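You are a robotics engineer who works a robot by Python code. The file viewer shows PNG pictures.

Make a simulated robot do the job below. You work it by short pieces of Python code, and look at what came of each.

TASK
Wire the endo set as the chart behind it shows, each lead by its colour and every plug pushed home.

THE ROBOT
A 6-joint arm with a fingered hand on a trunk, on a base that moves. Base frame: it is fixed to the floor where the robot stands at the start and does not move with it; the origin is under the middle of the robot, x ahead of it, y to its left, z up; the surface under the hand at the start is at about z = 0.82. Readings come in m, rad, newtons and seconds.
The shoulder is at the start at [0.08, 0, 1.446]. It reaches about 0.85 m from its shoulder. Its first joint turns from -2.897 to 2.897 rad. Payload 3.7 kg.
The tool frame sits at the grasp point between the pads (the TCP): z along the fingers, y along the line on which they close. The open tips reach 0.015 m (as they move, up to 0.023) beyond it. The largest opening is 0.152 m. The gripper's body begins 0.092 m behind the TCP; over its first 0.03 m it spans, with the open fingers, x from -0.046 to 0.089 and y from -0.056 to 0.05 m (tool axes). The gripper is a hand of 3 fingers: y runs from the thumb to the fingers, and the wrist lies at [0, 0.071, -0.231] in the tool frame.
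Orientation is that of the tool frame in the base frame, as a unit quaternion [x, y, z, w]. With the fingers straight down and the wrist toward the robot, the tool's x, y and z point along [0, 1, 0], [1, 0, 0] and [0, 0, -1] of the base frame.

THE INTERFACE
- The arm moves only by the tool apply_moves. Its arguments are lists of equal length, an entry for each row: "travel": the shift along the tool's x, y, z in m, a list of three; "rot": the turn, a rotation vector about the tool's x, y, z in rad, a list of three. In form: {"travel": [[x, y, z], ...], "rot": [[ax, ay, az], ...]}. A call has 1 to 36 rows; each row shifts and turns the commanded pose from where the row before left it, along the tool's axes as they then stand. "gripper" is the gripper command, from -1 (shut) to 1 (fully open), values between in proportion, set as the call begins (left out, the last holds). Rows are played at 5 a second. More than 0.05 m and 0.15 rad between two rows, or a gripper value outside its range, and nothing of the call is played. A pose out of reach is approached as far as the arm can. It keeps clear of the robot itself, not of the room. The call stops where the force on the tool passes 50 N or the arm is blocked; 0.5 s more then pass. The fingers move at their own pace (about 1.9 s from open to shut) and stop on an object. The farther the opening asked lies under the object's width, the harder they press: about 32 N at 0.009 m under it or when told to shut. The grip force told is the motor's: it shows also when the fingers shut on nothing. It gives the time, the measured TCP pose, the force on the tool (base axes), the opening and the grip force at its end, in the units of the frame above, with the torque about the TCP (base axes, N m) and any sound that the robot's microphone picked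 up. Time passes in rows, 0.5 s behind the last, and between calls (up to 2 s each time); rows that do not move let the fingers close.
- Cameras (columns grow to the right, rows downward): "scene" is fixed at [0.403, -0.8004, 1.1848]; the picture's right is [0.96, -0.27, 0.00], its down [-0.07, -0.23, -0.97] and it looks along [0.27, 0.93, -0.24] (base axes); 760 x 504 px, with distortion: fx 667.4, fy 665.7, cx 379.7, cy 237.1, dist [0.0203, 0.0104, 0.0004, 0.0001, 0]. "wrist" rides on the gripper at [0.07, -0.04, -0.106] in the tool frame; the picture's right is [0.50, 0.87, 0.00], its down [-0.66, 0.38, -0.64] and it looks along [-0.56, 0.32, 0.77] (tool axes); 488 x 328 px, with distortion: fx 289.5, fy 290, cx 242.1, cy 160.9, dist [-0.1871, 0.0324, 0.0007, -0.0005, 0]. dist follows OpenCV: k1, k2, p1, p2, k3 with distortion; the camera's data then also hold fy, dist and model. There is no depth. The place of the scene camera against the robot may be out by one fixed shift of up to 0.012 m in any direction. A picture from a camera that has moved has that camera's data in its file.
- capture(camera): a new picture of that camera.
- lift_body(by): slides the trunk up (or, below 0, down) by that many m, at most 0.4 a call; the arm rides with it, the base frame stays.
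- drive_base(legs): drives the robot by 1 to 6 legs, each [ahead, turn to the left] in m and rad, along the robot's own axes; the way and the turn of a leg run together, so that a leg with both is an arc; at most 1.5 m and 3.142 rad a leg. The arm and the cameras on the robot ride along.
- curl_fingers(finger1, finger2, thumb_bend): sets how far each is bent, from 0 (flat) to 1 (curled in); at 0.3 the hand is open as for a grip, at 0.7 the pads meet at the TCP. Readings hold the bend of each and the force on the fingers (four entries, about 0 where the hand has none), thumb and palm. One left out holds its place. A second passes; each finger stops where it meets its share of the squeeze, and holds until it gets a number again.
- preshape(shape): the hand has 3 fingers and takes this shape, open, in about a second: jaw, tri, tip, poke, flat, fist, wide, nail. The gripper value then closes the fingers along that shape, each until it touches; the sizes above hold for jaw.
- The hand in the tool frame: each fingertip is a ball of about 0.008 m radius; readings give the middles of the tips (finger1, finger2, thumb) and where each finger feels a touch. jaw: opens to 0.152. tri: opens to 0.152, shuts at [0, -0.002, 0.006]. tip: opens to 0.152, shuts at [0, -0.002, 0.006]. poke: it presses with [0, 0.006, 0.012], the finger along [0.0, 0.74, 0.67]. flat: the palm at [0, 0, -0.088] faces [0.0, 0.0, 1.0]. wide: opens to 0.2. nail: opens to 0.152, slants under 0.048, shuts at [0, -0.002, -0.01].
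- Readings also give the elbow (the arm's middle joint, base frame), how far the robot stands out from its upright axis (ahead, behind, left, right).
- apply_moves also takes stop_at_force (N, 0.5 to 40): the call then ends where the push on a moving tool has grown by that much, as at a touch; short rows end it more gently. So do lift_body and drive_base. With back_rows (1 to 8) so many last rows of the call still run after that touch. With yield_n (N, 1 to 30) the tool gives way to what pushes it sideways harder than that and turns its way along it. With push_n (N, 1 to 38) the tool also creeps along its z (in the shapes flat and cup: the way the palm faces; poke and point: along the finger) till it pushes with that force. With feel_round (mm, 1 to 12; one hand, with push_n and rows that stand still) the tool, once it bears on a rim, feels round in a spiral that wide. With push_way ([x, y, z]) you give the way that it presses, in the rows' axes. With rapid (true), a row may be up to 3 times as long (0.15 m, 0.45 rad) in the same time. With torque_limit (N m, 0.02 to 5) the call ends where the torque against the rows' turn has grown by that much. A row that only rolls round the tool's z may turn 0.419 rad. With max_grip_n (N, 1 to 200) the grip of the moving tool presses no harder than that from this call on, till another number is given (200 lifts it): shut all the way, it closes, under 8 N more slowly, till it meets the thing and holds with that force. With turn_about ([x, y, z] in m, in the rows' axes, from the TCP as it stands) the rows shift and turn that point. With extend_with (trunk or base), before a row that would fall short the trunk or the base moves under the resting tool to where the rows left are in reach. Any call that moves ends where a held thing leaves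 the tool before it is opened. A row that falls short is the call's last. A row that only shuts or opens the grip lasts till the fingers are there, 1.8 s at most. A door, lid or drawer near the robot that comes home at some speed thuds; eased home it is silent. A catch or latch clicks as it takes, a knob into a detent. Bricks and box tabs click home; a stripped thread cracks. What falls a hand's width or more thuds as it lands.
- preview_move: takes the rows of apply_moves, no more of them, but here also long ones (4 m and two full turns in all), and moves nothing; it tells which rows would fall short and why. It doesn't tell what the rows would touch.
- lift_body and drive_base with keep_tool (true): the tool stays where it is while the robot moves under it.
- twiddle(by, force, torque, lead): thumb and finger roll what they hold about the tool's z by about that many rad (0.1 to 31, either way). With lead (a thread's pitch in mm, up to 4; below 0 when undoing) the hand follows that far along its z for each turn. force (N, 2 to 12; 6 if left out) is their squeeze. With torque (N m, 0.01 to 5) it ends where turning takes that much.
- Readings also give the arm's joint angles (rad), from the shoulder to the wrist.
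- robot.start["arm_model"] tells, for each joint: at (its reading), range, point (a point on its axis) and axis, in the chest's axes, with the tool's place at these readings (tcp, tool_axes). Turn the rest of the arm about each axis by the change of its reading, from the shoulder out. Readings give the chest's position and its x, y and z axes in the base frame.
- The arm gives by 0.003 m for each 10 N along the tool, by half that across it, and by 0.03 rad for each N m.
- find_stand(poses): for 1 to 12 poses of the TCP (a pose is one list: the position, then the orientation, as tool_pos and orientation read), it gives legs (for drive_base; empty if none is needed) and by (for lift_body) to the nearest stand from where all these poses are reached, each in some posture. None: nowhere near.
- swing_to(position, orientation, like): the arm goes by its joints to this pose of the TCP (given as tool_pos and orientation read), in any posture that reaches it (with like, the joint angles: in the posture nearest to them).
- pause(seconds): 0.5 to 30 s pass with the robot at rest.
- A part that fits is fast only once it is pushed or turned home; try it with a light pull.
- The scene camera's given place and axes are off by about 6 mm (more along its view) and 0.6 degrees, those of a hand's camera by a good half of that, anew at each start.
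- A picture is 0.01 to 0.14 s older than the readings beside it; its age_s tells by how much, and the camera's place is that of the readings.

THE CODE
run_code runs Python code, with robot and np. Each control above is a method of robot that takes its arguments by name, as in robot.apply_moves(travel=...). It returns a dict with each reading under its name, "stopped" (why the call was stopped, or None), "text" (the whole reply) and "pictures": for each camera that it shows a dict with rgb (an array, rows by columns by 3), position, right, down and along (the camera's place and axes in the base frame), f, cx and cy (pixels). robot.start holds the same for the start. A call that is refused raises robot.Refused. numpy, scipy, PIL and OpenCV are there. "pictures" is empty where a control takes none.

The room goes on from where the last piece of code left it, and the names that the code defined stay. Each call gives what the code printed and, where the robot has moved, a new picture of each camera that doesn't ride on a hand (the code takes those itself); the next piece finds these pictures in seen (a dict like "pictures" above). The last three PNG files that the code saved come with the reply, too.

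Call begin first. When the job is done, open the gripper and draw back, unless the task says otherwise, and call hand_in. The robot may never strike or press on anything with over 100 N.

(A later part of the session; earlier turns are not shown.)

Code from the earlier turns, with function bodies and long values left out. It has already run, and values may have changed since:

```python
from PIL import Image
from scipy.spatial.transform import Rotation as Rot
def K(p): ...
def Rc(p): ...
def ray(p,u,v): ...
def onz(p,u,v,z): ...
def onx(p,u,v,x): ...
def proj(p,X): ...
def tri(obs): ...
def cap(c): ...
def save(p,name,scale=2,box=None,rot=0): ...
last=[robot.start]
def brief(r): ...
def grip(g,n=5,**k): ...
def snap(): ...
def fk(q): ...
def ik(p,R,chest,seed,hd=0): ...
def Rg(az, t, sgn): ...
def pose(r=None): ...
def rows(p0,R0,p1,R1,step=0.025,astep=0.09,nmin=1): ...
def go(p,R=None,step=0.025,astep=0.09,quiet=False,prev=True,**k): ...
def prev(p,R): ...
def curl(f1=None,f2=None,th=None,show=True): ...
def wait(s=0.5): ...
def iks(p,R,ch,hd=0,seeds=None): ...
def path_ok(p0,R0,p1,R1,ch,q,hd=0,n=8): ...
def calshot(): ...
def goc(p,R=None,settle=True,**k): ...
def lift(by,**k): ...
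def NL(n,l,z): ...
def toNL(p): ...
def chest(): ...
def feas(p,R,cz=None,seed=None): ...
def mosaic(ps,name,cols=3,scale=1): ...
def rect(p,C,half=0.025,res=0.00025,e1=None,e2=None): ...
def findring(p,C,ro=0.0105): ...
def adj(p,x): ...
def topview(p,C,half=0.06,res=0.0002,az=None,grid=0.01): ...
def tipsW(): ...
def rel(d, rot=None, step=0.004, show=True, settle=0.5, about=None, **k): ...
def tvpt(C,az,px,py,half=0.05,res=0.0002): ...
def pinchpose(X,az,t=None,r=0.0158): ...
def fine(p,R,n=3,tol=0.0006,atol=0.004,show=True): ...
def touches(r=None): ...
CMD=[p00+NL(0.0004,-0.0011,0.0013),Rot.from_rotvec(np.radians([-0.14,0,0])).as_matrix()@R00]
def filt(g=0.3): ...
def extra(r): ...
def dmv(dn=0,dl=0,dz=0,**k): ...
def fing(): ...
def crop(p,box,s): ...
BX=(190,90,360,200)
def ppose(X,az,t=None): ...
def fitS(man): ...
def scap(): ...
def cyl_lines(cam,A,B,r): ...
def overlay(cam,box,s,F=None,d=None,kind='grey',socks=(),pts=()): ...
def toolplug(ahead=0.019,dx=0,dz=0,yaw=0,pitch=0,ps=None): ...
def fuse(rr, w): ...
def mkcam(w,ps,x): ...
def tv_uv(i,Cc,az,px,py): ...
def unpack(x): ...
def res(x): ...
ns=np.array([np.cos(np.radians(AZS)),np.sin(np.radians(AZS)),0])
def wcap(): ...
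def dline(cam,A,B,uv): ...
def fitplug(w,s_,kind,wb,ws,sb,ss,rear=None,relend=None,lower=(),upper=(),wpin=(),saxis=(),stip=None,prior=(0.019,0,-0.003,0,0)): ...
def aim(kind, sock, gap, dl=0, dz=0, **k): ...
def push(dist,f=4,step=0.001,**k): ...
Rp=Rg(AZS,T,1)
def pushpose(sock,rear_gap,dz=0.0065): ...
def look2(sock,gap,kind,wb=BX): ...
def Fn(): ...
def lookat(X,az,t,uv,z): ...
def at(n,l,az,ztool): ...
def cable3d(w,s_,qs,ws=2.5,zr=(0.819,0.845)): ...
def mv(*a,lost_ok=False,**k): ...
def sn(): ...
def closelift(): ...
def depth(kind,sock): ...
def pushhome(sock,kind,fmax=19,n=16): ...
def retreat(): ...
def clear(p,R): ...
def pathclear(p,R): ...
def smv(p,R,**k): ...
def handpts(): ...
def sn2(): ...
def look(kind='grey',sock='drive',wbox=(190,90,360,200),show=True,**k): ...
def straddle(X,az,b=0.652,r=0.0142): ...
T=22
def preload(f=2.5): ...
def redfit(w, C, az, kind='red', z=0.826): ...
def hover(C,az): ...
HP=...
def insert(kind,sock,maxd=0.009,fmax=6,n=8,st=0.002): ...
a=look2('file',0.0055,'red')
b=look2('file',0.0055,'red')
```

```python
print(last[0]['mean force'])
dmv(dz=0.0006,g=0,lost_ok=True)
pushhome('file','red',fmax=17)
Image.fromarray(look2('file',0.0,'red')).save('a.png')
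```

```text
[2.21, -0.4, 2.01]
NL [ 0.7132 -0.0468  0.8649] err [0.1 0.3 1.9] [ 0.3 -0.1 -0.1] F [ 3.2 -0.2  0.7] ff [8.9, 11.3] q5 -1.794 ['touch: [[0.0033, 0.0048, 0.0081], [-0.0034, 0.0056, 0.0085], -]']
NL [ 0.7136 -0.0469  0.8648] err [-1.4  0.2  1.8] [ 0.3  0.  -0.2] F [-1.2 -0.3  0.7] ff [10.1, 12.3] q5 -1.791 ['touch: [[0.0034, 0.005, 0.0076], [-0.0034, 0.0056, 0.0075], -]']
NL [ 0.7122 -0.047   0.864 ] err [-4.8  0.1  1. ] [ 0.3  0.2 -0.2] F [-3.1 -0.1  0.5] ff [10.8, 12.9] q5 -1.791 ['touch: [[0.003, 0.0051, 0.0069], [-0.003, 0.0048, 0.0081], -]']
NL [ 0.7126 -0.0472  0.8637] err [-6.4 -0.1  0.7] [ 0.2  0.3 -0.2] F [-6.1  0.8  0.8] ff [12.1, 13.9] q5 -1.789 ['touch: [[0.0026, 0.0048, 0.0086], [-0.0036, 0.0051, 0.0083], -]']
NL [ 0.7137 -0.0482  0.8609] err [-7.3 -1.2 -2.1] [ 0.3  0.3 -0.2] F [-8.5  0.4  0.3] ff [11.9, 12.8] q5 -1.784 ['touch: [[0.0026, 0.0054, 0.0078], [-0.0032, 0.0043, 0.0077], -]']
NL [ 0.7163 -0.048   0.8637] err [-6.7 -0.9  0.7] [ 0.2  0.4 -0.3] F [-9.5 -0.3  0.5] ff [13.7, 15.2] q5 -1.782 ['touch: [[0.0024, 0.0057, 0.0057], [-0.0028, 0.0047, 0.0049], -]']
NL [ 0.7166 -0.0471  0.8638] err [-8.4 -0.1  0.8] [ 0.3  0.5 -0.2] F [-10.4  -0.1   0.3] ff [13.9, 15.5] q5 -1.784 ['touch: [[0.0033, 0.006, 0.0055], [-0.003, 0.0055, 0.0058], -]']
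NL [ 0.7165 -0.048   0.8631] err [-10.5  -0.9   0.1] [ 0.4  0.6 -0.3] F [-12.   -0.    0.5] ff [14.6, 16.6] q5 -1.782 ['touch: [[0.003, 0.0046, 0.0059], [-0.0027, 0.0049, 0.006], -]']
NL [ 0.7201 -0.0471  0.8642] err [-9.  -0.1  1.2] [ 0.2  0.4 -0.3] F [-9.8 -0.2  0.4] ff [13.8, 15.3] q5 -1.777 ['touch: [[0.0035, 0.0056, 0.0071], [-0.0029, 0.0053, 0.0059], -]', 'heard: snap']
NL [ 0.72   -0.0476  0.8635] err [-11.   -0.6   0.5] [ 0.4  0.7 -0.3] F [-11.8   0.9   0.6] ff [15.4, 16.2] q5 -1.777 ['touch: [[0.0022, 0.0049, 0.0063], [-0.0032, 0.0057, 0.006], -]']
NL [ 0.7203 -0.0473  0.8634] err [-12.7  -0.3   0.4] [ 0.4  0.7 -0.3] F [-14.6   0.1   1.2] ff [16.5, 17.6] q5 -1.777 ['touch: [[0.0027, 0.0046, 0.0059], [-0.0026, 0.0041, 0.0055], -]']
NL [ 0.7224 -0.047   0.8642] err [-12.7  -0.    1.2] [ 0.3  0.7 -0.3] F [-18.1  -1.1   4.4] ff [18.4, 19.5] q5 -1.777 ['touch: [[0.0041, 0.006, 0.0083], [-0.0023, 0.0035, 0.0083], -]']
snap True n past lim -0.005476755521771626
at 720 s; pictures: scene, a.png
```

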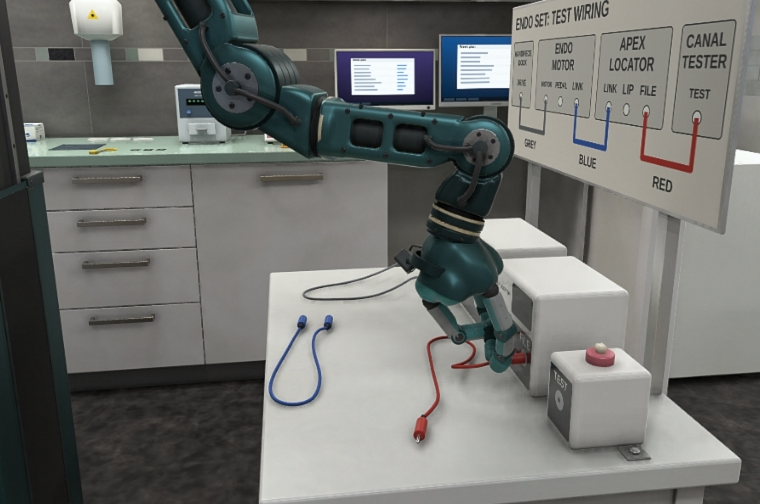

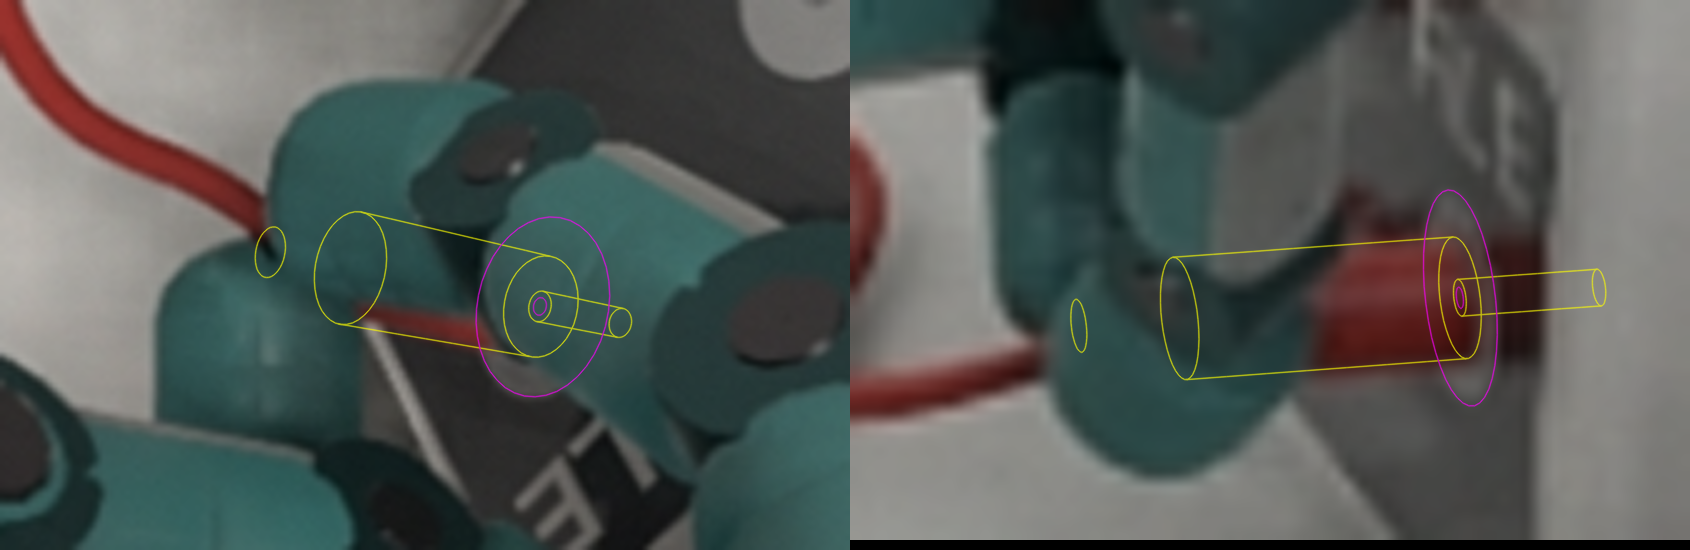

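```python
retreat()
Image.fromarray(look2('file',0.0,'red')).save('a.png')
p=NL(0.63,-0.13,0.90); R=Rg(-15,T,1); print(feas(p,R))
smv(CMD[0]+NL(-0.03,0,0.012),CMD[1],step=0.01,lost_ok=True)
smv(p,R,step=0.015,astep=0.05)
w=wcap(); s_=scap(); save(w,'w',3); save(s_,'s',5,(340,300,620,480))
```

```text
NL [ 0.7212 -0.0476  0.8655] err [-3.1 -0.6  2.5] [ 0.2  0.1 -0.2] F [-4.7 -0.4  2.6] ff [13.3, 14.2] q5 -1.78 ['touch: [[0.0043, 0.0052, 0.0074], [-0.002, 0.003, 0.0088], -]']
NL [ 0.7205 -0.0481  0.8867] err [-1.9 -1.1 -0.3] [ 0.3  0.  -0.2] F [-0.2  0.1  0.2] ff [0.0, 0.1] q5 -1.873 []
[ 0.65  0.2   1.49 -0.17 -1.96 -0.57]
clear 0.017 NL [ 0.6917 -0.0475  0.8994] err [-0.2 -0.2  0.5] [ 0.2  0.  -0.1] F [-0.  -0.1  0. ] ff [0.0, 0.1] q5 -1.965 []
clear 0.047 NL [ 0.627  -0.1295  0.9032] err [-3.   0.5  3.2] [-0.1 -0.1 -0.2] F [ 0.2 -0.2 -0.4] ff [0.1, 0.0] q5 -1.97 []
at 729 s; pictures: scene, a.png, w.png, s.png
```

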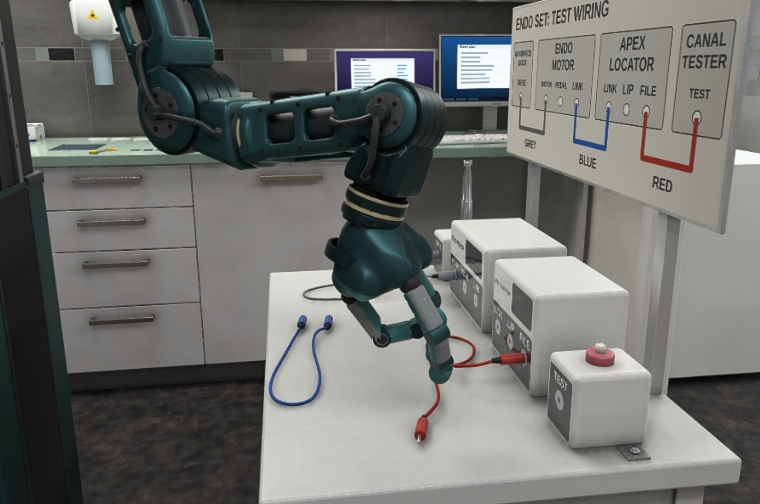

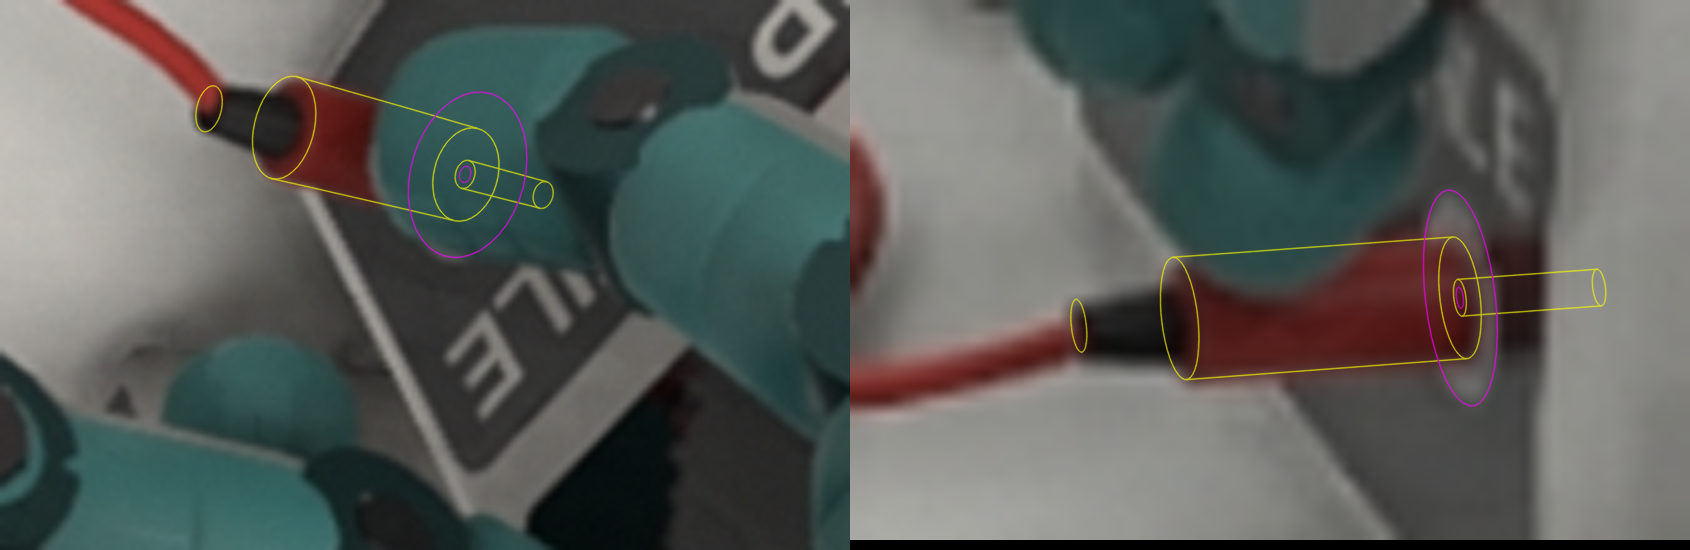

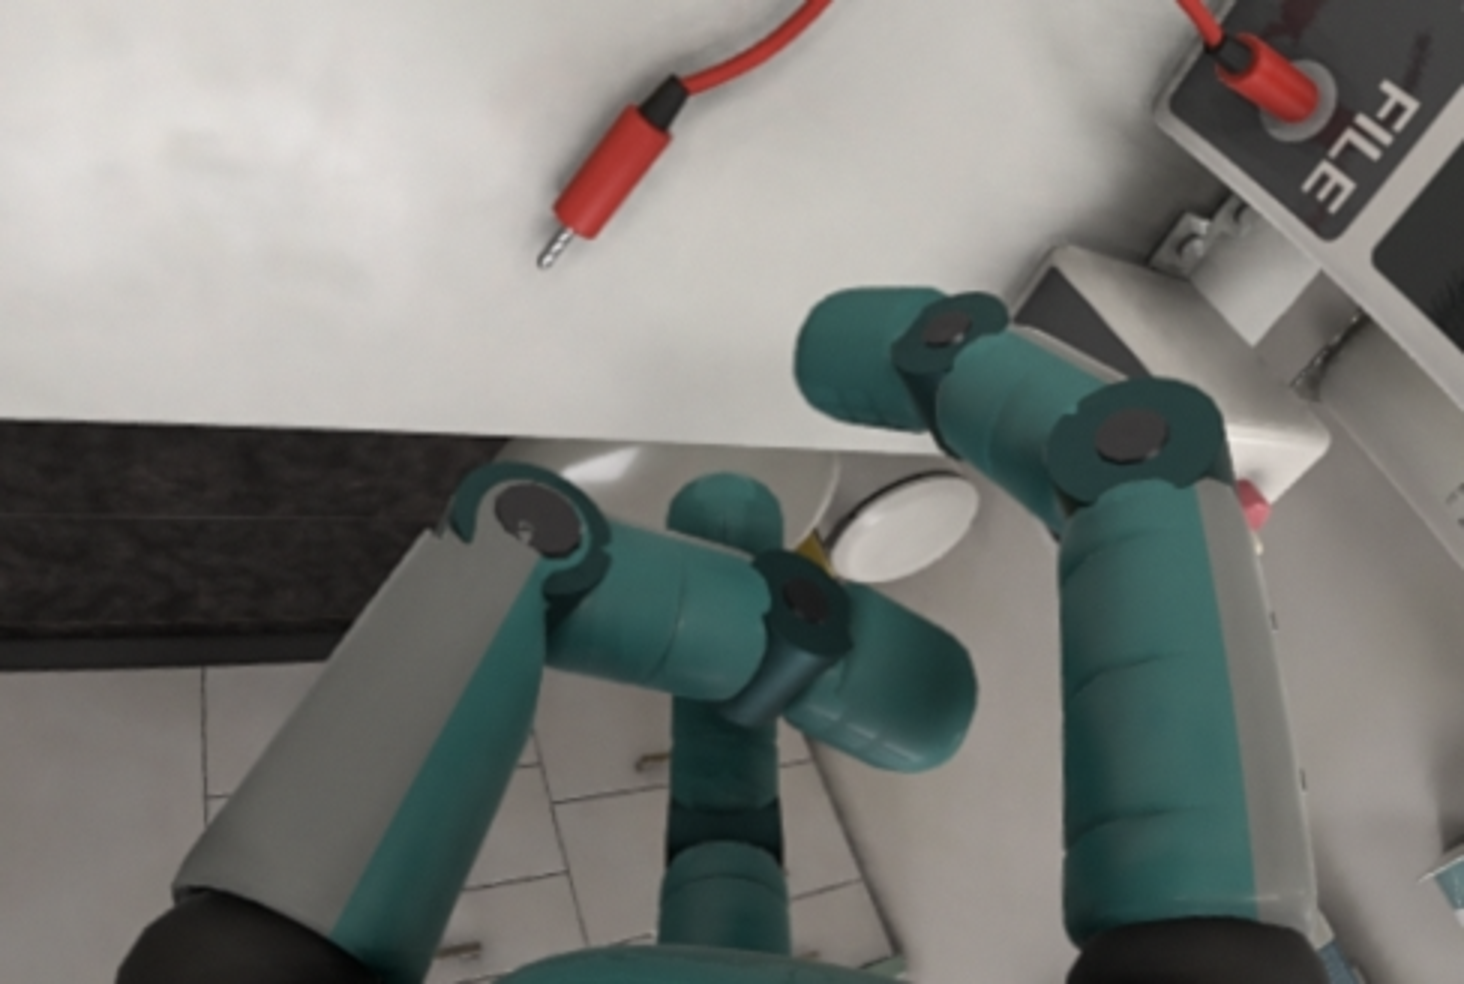

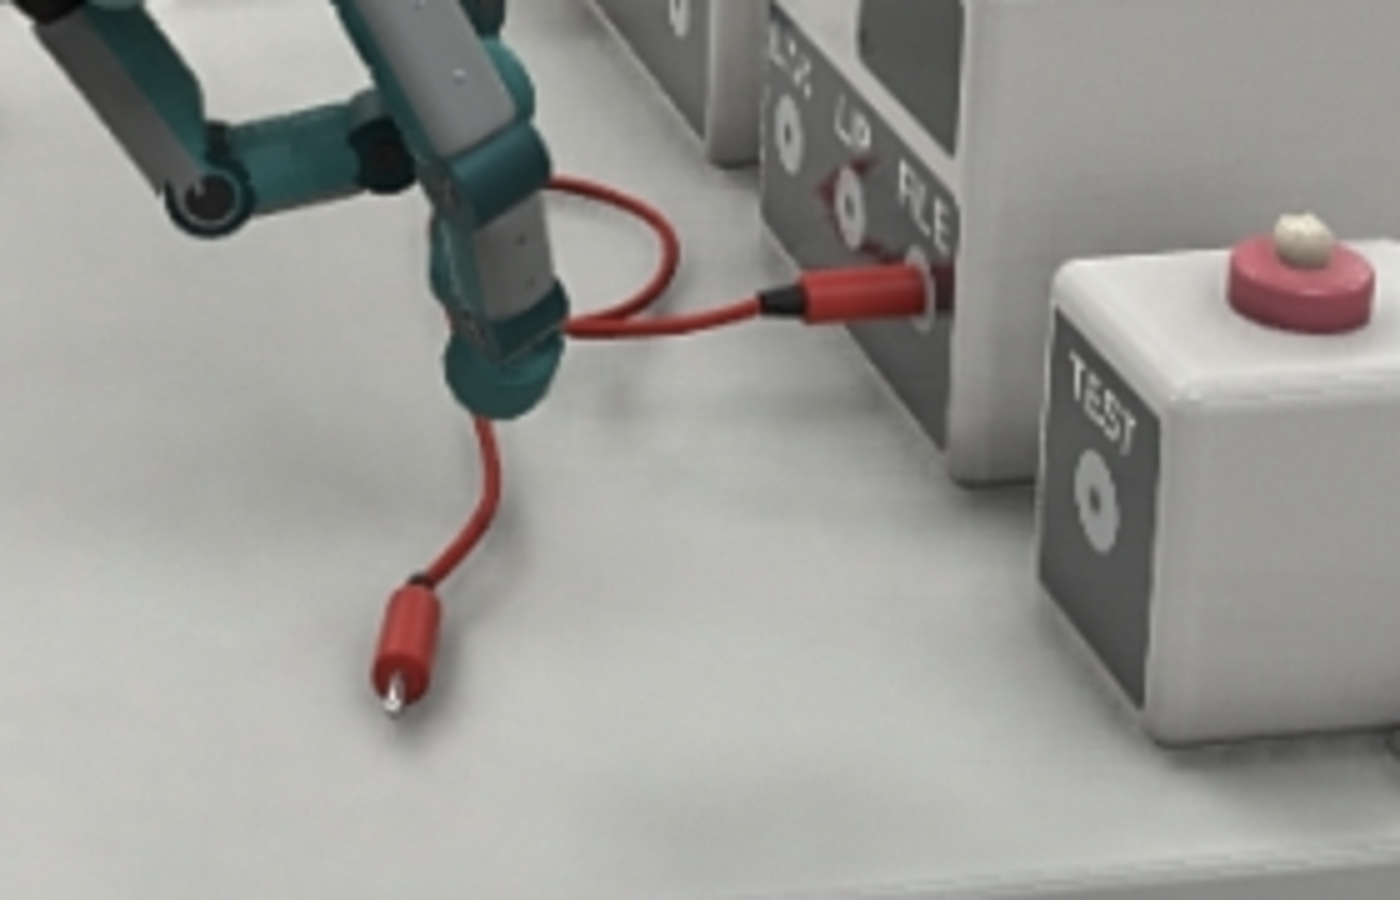

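```python
C0=onz(w,612/3,172/3,0.826); print(toNL(C0))
C,az,d=redfit(w,C0,-115)
for a_,z_ in ((az,0.87),(az,0.833),(-90,0.87),(-60,0.87),(-30,0.87),(-7,0.87)):
    p,R=pinchpose([C[0],C[1],z_],a_); print(a_,z_,feas(p,R),clear(p,R))
p,R=aim('red','test',0); print(feas(p,R),clear(p,R))
```

```text
[ 0.627  -0.1265  0.826 ]
plug [ 0.6263 -0.1267  0.826 ] az -115.4
-115.38708155510865 0.87 [ 0.54  0.22  1.36  0.31 -1.65  1.35] 0.024167501822271526
-115.38708155510865 0.833 [ 0.54  0.24  1.18  0.31 -1.5   1.3 ] 0.019025960380902113
-90 0.87 [ 0.55  0.18  1.41  0.25 -1.79  0.9 ] 0.057946952323851705
-60 0.87 [ 0.59  0.15  1.45  0.1  -1.9   0.33] 0.08623441637864455
-30 0.87 [ 0.64  0.15  1.45 -0.08 -1.91 -0.27] 0.10327972439014785
-7 0.87 [ 0.67  0.17  1.43 -0.2  -1.84 -0.72] 0.12208069474436163
[ 0.54  0.58  0.74 -0.17 -1.62 -0.53] 0.015205989153025117
at 729 s; pictures: fit.png
```

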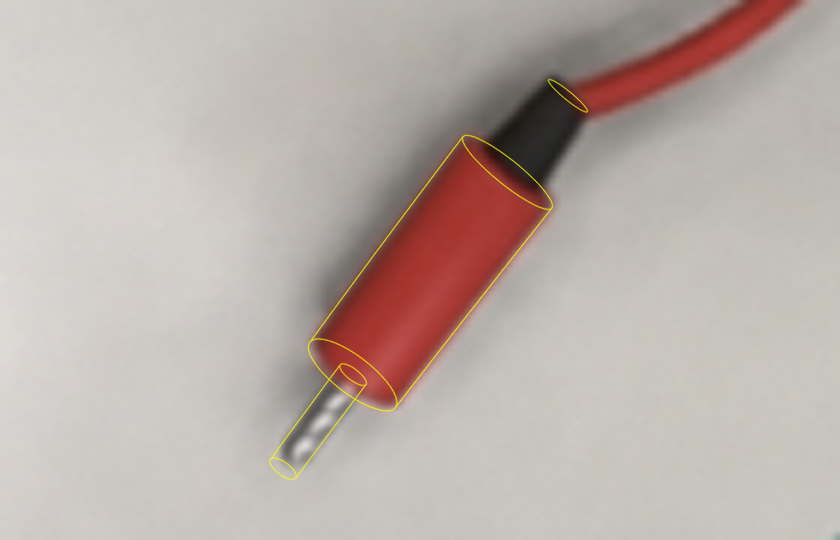

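```python
for a_ in (-50,-85,az):
    p,R=pinchpose([C[0],C[1],0.886],a_); smv(p,R,step=0.01,astep=0.08)
w=hover(C,az); C,az,d=redfit(w,C,az)
save(w,'w',2)
```

```text
clear 0.090 NL [ 0.6182 -0.1207  0.89  ] err [-1.  -0.5  1.4] [-0.1  0.1  0.4] F [-0.6  0.3 -0.3] ff [0.0, 0.0] q5 -1.983 []
clear 0.072 NL [ 0.6234 -0.1175  0.8897] err [-0.8 -0.1  1.1] [-0.   0.  -0.1] F [ 0.1  0.1 -0.1] ff [0.1, 0.0] q5 -1.883 []
clear 0.033 NL [ 0.6282 -0.1189  0.8885] err [-1.  -1.3 -0.1] [-0.1 -0.   0.2] F [ 0.1  0.3 -0. ] ff [0.0, 0.0] q5 -1.714 []
clear 0.031 NL [ 0.6159 -0.1098  0.8633] err [-1.2 -0.3 -0.3] [-0.1 -0.   0.3] F [-0.  -0.   0.3] ff [0.1, 0.0] q5 -1.634 []
plug [ 0.6261 -0.1284  0.826 ] az -116.0
at 738 s; pictures: scene, fit.png, w.png
```

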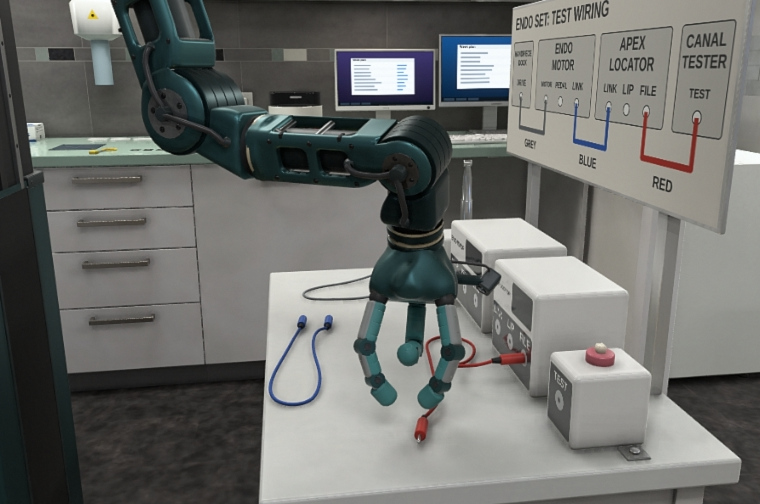

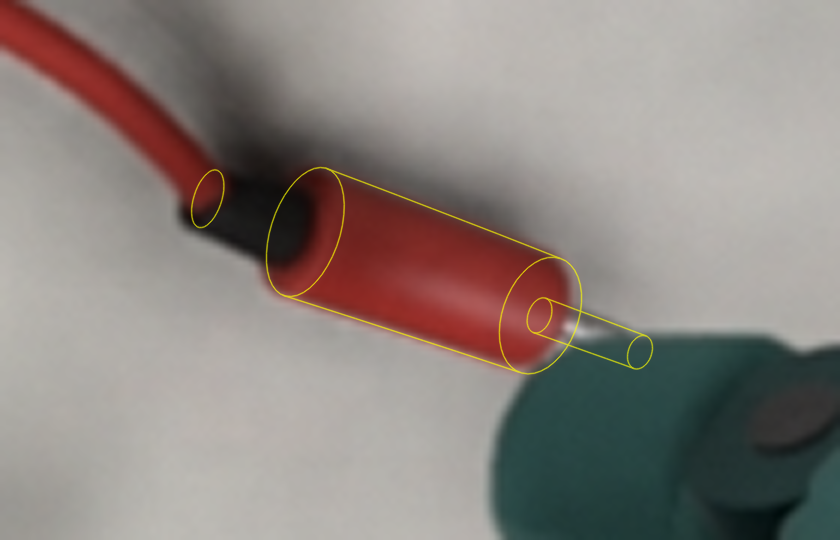

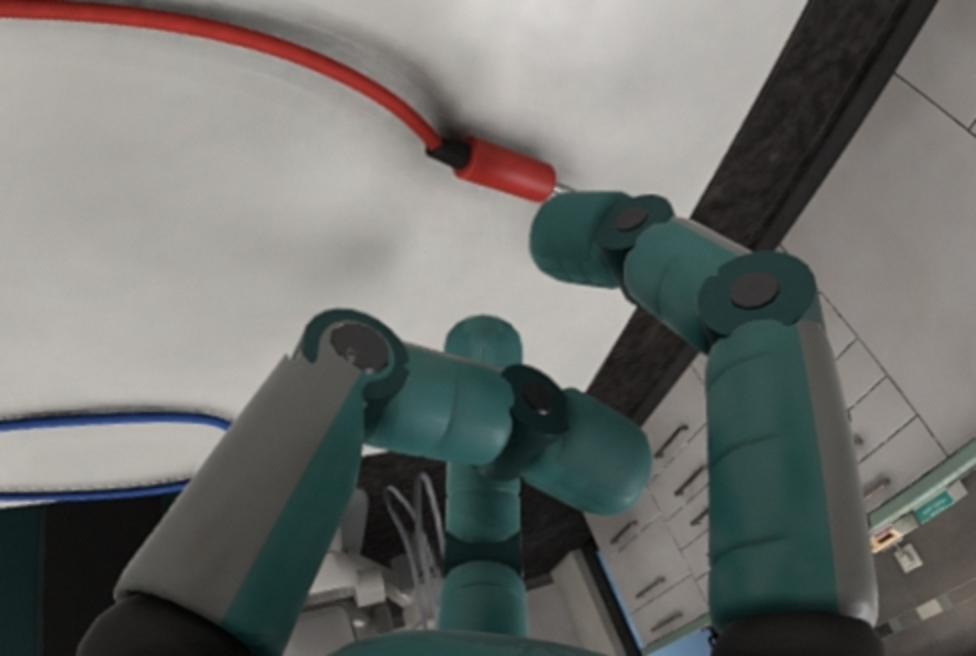

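```python
def grab(C,az,back=0.0075,daz=0,b=0.646,pre=3.5,cl=0.78):
    d=np.array([np.cos(np.radians(az)),np.sin(np.radians(az)),0]); X=C-d*back
    w1=straddle(X,az+daz,b=b)
    preload(pre); fing(); w2=wcap()
    curl(cl,cl); wait(0.8); fing(); w3=wcap()
    Image.fromarray(np.hstack([crop(x,(190,90,330,200),4) for x in (w1,w2,w3)])).save('a.png')
grab(C,az)
```

```text
clear 0.016490038856151096
NL [ 0.632  -0.1125  0.8559] err [0.8 0.4 1. ] [-0.1 -0.1  0.3] F [0.1 0.4 0.3] ff [0.0, 0.0] q5 -1.576 []
NL [ 0.6319 -0.1125  0.8515] err [0.7 0.4 0.6] [-0.1 -0.  -0.3] F [ 0.1 -0.  -0.1] ff [0.1, 0.0] q5 -1.56 []
NL [ 0.6314 -0.1117  0.8471] err [0.2 1.2 0.2] [-0.1 -0.  -0.3] F [ 0.6 -0.1  0.1] ff [0.1, 0.0] q5 -1.543 []
NL [ 0.6304 -0.1145  0.8326] err [-0.8 -1.7  5.7] [-0.1 -0.  -0.3] F [ 0.2 -0.3  0.6] ff [0.1, 0.1] q5 -1.487 ["stopped in row 17: the force on the tool changed by as much as was asked; the commanded pose now lies on the row's line, as far along as the tool got"]
[ 0.6429 -0.1313  0.8307] [ 0.6107 -0.1198  0.8314]
NL [ 0.6298 -0.1152  0.8323] err [-1.4 -2.4  0.4] [-0.1 -0.  -0.3] F [-0.2 -1.   2.6] ff [2.2, 0.3] q5 -1.484 ['touch: [[0.0173, 0.0048, 0.0155], [-0.0189, 0.0048, 0.0159], -]']
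NL [ 0.6295 -0.1145  0.8333] err [-1.8 -1.7  2.1] [-0.1 -0.  -0.3] F [-0.1 -0.2  4.8] ff [1.5, 2.4] q5 -1.487 ['touch: [[0.019, 0.0047, 0.0157], [-0.0225, 0.0064, 0.0159], -]']
tips [[0.0162, 0.0093, 0.0069], [-0.0159, 0.0093, 0.0061]] ['touch: [[0.0169, 0.0035, 0.0164], [-0.017, 0.004, 0.0167], -]'] ff [1.5, 2.4, 0.1] bend [0.64, 0.65, 1.0]
curl [0.67, 0.71, 1.0] [[0.0133, 0.0077, 0.004], [-0.0078, 0.0043, 0.0037], [0.0003, 0.0291, -0.0395]] [15.2, 15.1, 0.0, 0.0, 0.0, 0.1] F [0.0, -0.1, 1.3] None
tips [[0.0132, 0.0073, 0.0039], [-0.0078, 0.0043, 0.0037]] ['touch: [[0.0076, 0.0062, 0.0051], [-0.003, 0.0072, 0.0091], -]'] ff [15.1, 15.1, 0.0] bend [0.67, 0.71, 1.0]
at 752 s; pictures: scene, a.png
```

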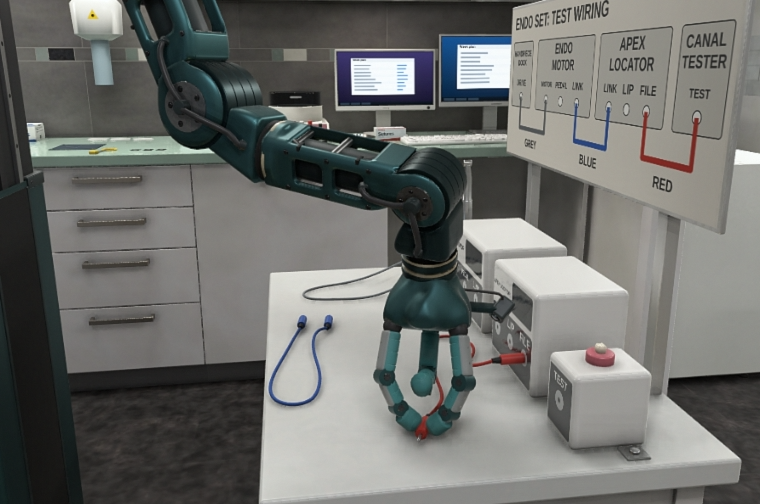

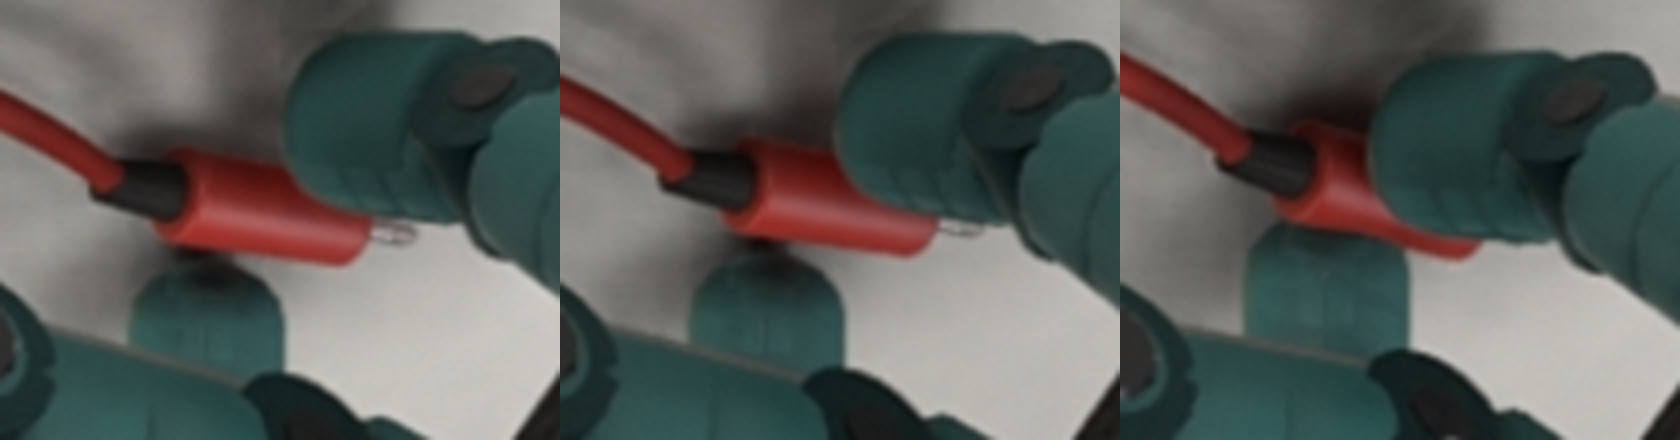

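```python
dmv(dz=0.004,step=0.001,g=0); fing()
dmv(dz=0.012,step=0.002,g=0); fing()
dmv(dz=0.016,step=0.003); fing()
a=wcap()
for a_,n_,l_ in ((-80,0.635,-0.13),(-45,0.645,-0.14),(-7,0.665,-0.149)):
    p,R=pinchpose(NL(n_,l_,0.860),a_); smv(p,R,step=0.004,astep=0.05)
HP=dict(ahead=0.015,dx=0.0025,dz=0.004,yaw=0,pitch=0)
p,R=aim('red','test',0.05); smv(p,R,step=0.003,astep=0.03); fing()
w,s_=look('red','test',**HP)
```

```text
NL [ 0.6311 -0.112   0.8342] err [-0.2  0.8 -1. ] [-0.1 -0.  -0.3] F [-0.2  0.2 -0.3] ff [14.3, 14.8] q5 -1.496 ['touch: [[0.0085, 0.0065, 0.0056], [-0.0035, 0.0062, 0.0087], -]']
tips [[0.0132, 0.0073, 0.0039], [-0.0078, 0.0043, 0.0037]] ['touch: [[0.0085, 0.0055, 0.0062], [-0.0025, 0.006, 0.0088], -]'] ff [14.3, 14.8, 0.1] bend [0.67, 0.71, 1.0]
NL [ 0.6308 -0.1129  0.847 ] err [-0.4 -0.1 -0.2] [-0.1 -0.  -0.3] F [-0.3  0.  -0. ] ff [14.2, 14.9] q5 -1.545 ['touch: [[0.0082, 0.0056, 0.006], [-0.0028, 0.007, 0.0089], -]']
tips [[0.0132, 0.0073, 0.0039], [-0.0078, 0.0043, 0.0037]] ['touch: [[0.0085, 0.0063, 0.0066], [-0.0032, 0.0057, 0.0094], -]'] ff [14.2, 14.9, 0.0] bend [0.67, 0.71, 1.0]
NL [ 0.6291 -0.1127  0.8632] err [-2.1  0.1  0. ] [-0.1 -0.  -0.3] F [ 0.2  0.3 -0.1] ff [14.1, 14.8] q5 -1.607 ['touch: [[0.0074, 0.0065, 0.0056], [-0.0028, 0.0059, 0.0089], -]']
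tips [[0.0132, 0.0073, 0.0039], [-0.0078, 0.0043, 0.0037]] ['touch: [[0.0078, 0.0057, 0.006], [-0.0028, 0.0059, 0.0088], -]'] ff [14.1, 14.8, 0.0] bend [0.67, 0.71, 1.0]
clear 0.019 NL [ 0.6305 -0.1206  0.8621] err [-1.6  0.3 -0.5] [ 0.1 -0.1  0.1] F [-0.2 -0.  -0.1] ff [14.0, 14.4] q5 -1.792 ['touch: [[0.0085, 0.0062, 0.0063], [-0.0027, 0.0057, 0.0092], -]']
clear 0.065 NL [ 0.6376 -0.1351  0.8624] err [ 0.2 -0.9 -0.2] [ 0.2  0.2 -0.3] F [ 0.2  0.3 -0.2] ff [14.1, 14.2] q5 -1.855 ['touch: [[0.0076, 0.0064, 0.0058], [-0.0028, 0.0065, 0.0092], -]']
clear 0.081 NL [ 0.6548 -0.149   0.8615] err [-0.7  0.1 -1.1] [-0.  -0.1 -0.1] F [-0.4  0.5 -0.1] ff [14.0, 14.2] q5 -1.735 ['touch: [[0.0079, 0.006, 0.006], [-0.003, 0.0054, 0.0103], -]']
clear 0.070 NL [ 0.673  -0.152   0.8645] err [-0.7 -0.   0.7] [-0.  -0.1  0. ] F [ 0.2 -0.1 -0.3] ff [14.0, 14.3] q5 -1.716 ['touch: [[0.0079, 0.0056, 0.0056], [-0.0029, 0.0056, 0.0102], -]']
tips [[0.0132, 0.0073, 0.0039], [-0.0078, 0.0043, 0.0037]] ['touch: [[0.0085, 0.0059, 0.0055], [-0.0025, 0.0055, 0.0106], -]'] ff [14.0, 14.3, 0.0] bend [0.68, 0.71, 1.0]
tool [ 0.6736 -0.153   0.8646] cmd [ 0.6736 -0.152   0.864 ] tip-socket mm [-50.1  -1.4   0.9] dir [1.     0.0088 0.0024] sbox (447, 376, 547, 432)
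at 771 s; pictures: scene, a.png, b.png
```

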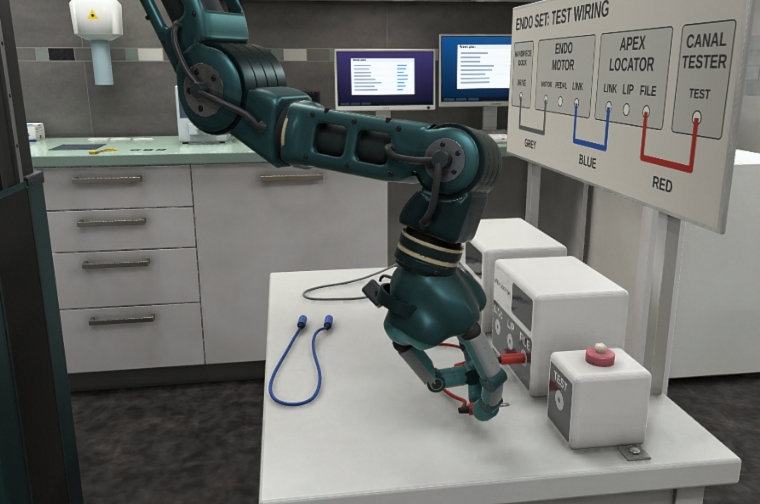

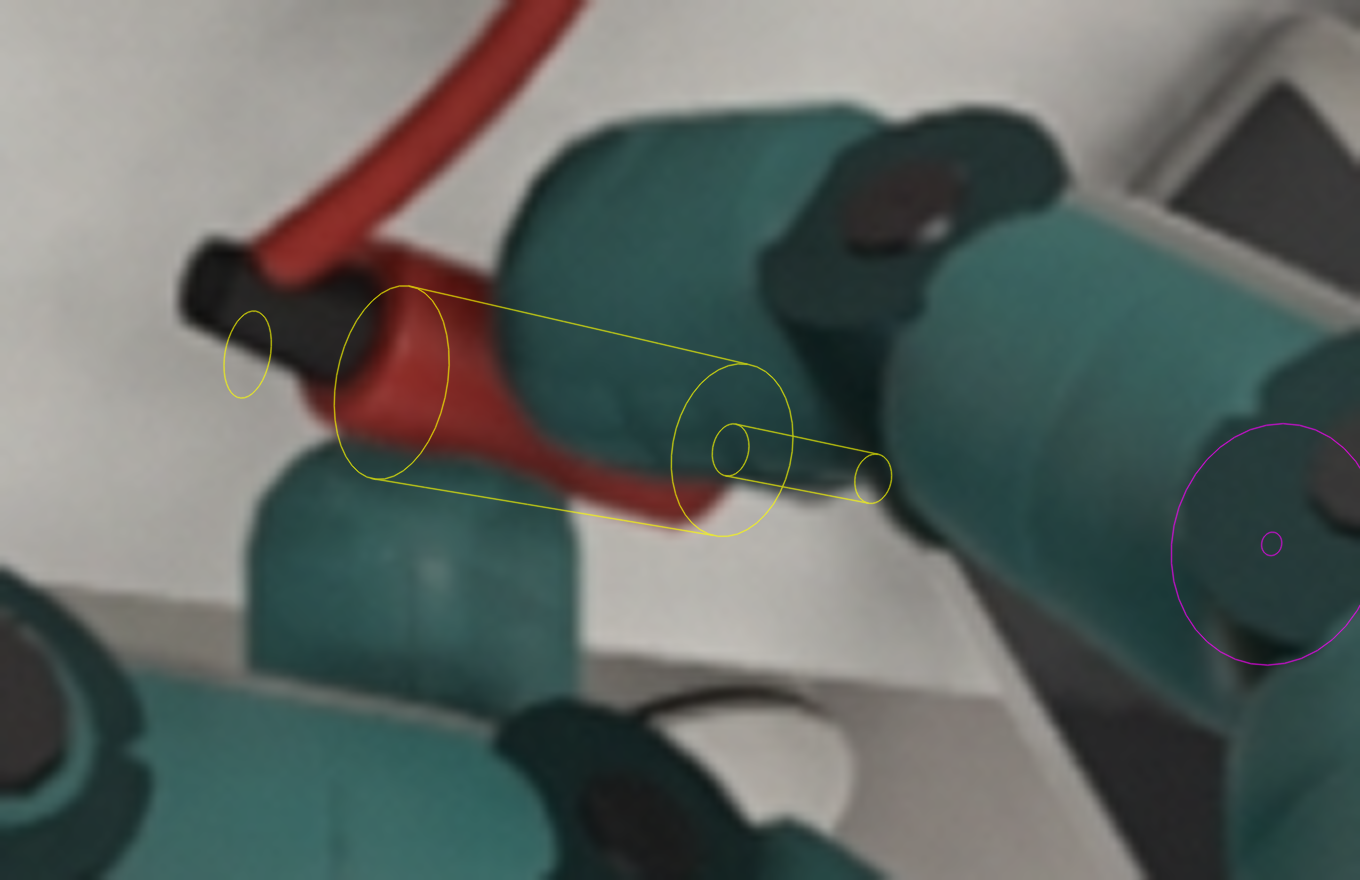

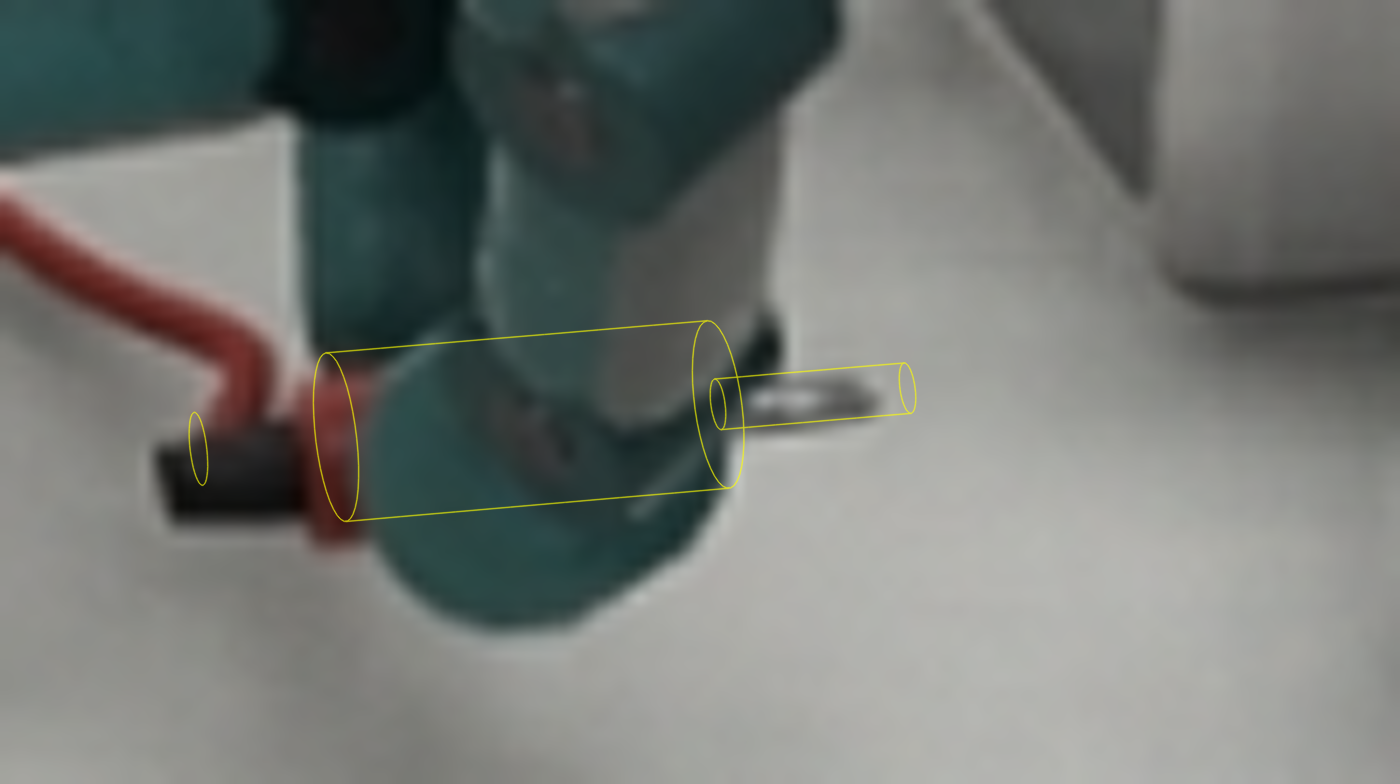

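```python
HP=fitplug(w,s_,'red',BX,8,s_['box'][:2],14,rear=(346,332),relend=(205,283),lower=[(345,431),(670,525)],upper=[(385,240),(490,274)],saxis=[(190,479),(325,461),(830,402)],stip=888,prior=(0.013,0.0025,0.003,-5,0))
p,R=aim('red','test',0.05); smv(p,R,step=0.003,astep=0.03)
w,s_=look('red','test',**HP)
for dep in (0,0.005,0.01,0.014):
    p,R=aim('red','test',-dep); print(dep,toNL(p),clear(p,R))
```

```text
fit [ 0.0125  0.0027  0.0024 -3.242   3.9203 -0.    ] sd [0.0003 0.0001 0.0001 0.4669 0.4012 0.0001] res [ 0.7 -0.4 -0.4 -0.1 -0.1  0.4 -0.6  0.1 -0.4 -0.1 -1.3 -0.1  0.2 -0.2  0.4  0.8 -0. ]
clear 0.064 NL [ 0.6759 -0.152   0.8663] err [-1.1  0.8  0.1] [ 0.  -0.2 -0.1] F [ 0.6 -0.3 -0.2] ff [14.0, 14.2] q5 -1.731 ['touch: [[0.0089, 0.0059, 0.0055], [-0.0025, 0.0062, 0.0102], -]']
tool [ 0.6766 -0.1523  0.866 ] cmd [ 0.6768 -0.1526  0.8662] tip-socket mm [-50.5  -0.   -0. ] dir [1.     0.0061 0.0021] sbox (446, 376, 546, 432)
0 [ 0.7271 -0.1524  0.8662] 0.015561744154374581
0.005 [ 0.7321 -0.1524  0.8662] 0.011068015236620876
0.01 [ 0.7371 -0.1523  0.8662] 0.006824626759697382
0.014 [ 0.7411 -0.1523  0.8662] 0.003742939548247705
at 773 s; pictures: scene, a.png, b.png
```

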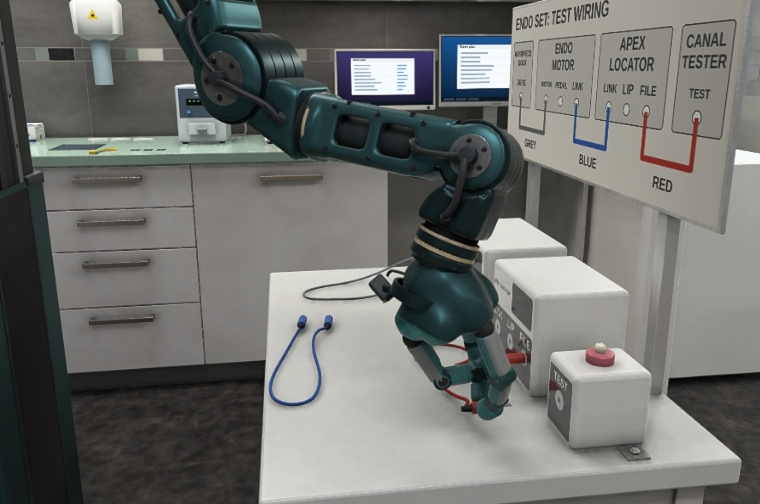

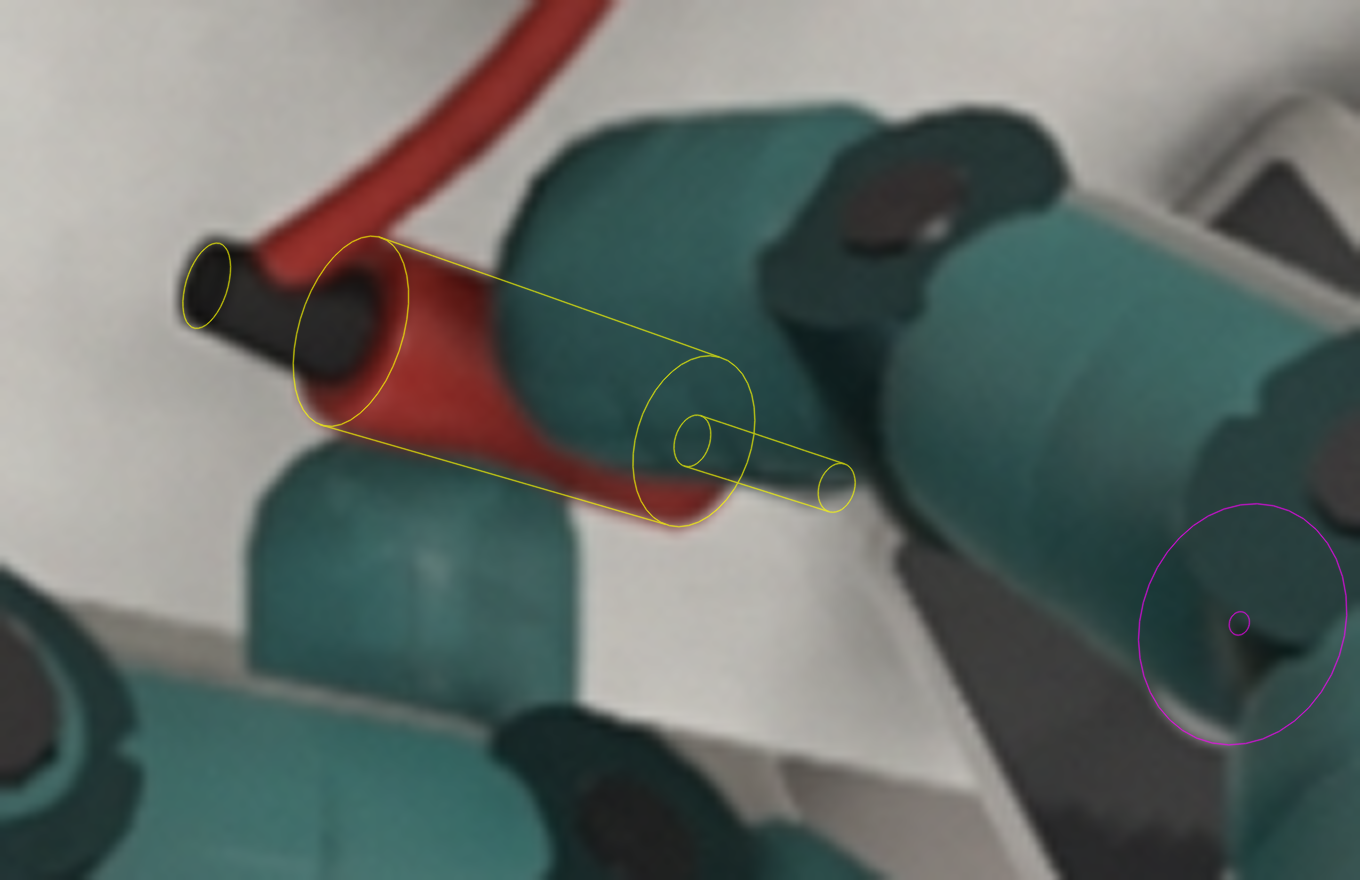

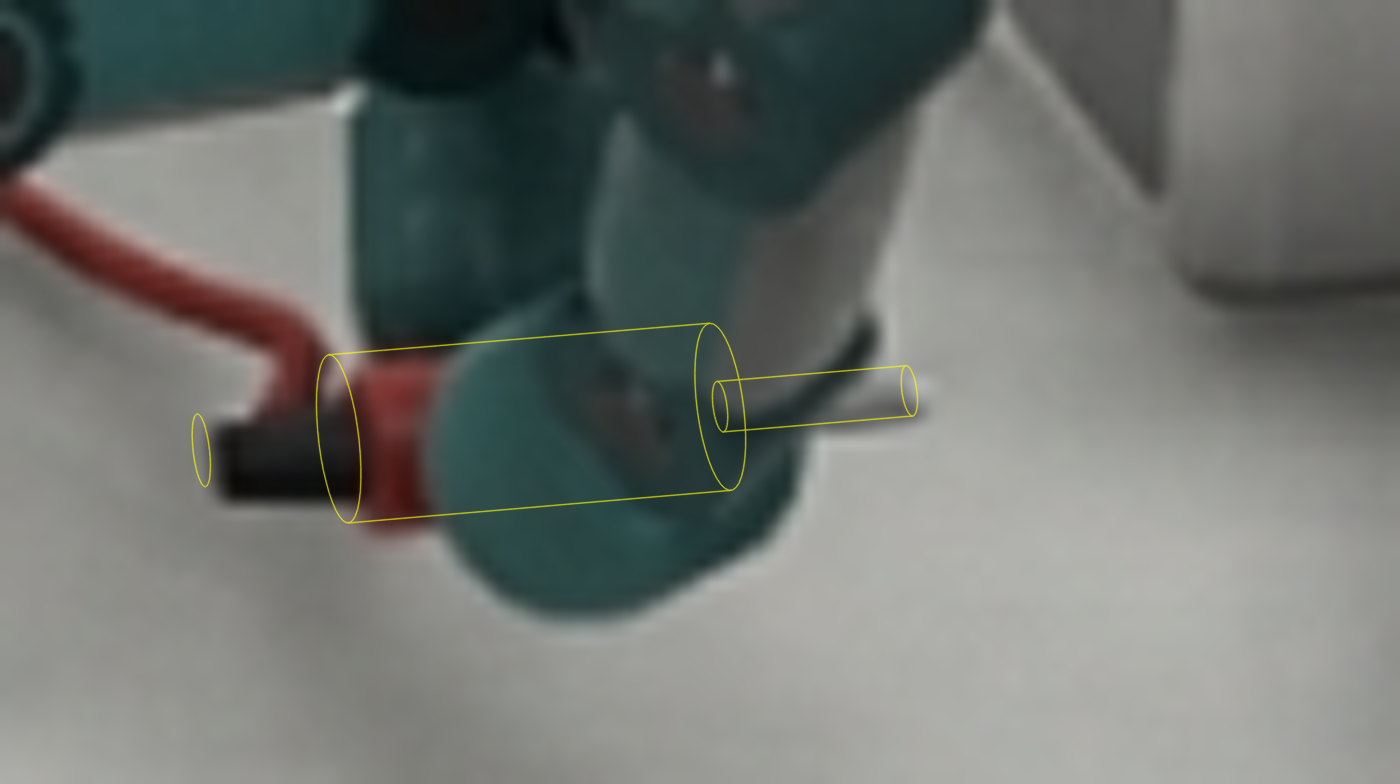

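```python
p,R=aim('red','test',0.014); smv(p,R,step=0.004,astep=0.03)
p,R=aim('red','test',0.004); mv(p,R,step=0.002,stop_at_force=2); fing()
w,s_=look('red','test',**HP)
```

```text
clear 0.029 NL [ 0.7117 -0.1518  0.8666] err [-1.4  0.7  0.4] [ 0.   0.  -0.2] F [-0.5 -0.1  0. ] ff [14.1, 14.2] q5 -1.646 ['touch: [[0.0087, 0.0059, 0.0065], [-0.0031, 0.0062, 0.0101], -]']
NL [ 0.7228 -0.1528  0.8661] err [-0.3 -0.3 -0.1] [ 0.  -0.2 -0.1] F [0.3 0.3 0. ] ff [14.0, 14.2] q5 -1.604 ['touch: [[0.008, 0.006, 0.0065], [-0.0028, 0.0057, 0.0103], -]']
tips [[0.0132, 0.0073, 0.0039], [-0.0078, 0.0043, 0.0037]] ['touch: [[0.0078, 0.0057, 0.0064], [-0.0031, 0.0067, 0.0095], -]'] ff [14.0, 14.2, 0.0] bend [0.68, 0.71, 1.0]
tool [ 0.7229 -0.1523  0.8662] cmd [ 0.723  -0.1525  0.8662] tip-socket mm [-4.1  0.   0.1] dir [1.     0.0066 0.0022] sbox (491, 372, 591, 428)
at 778 s; pictures: scene, a.png, b.png
```

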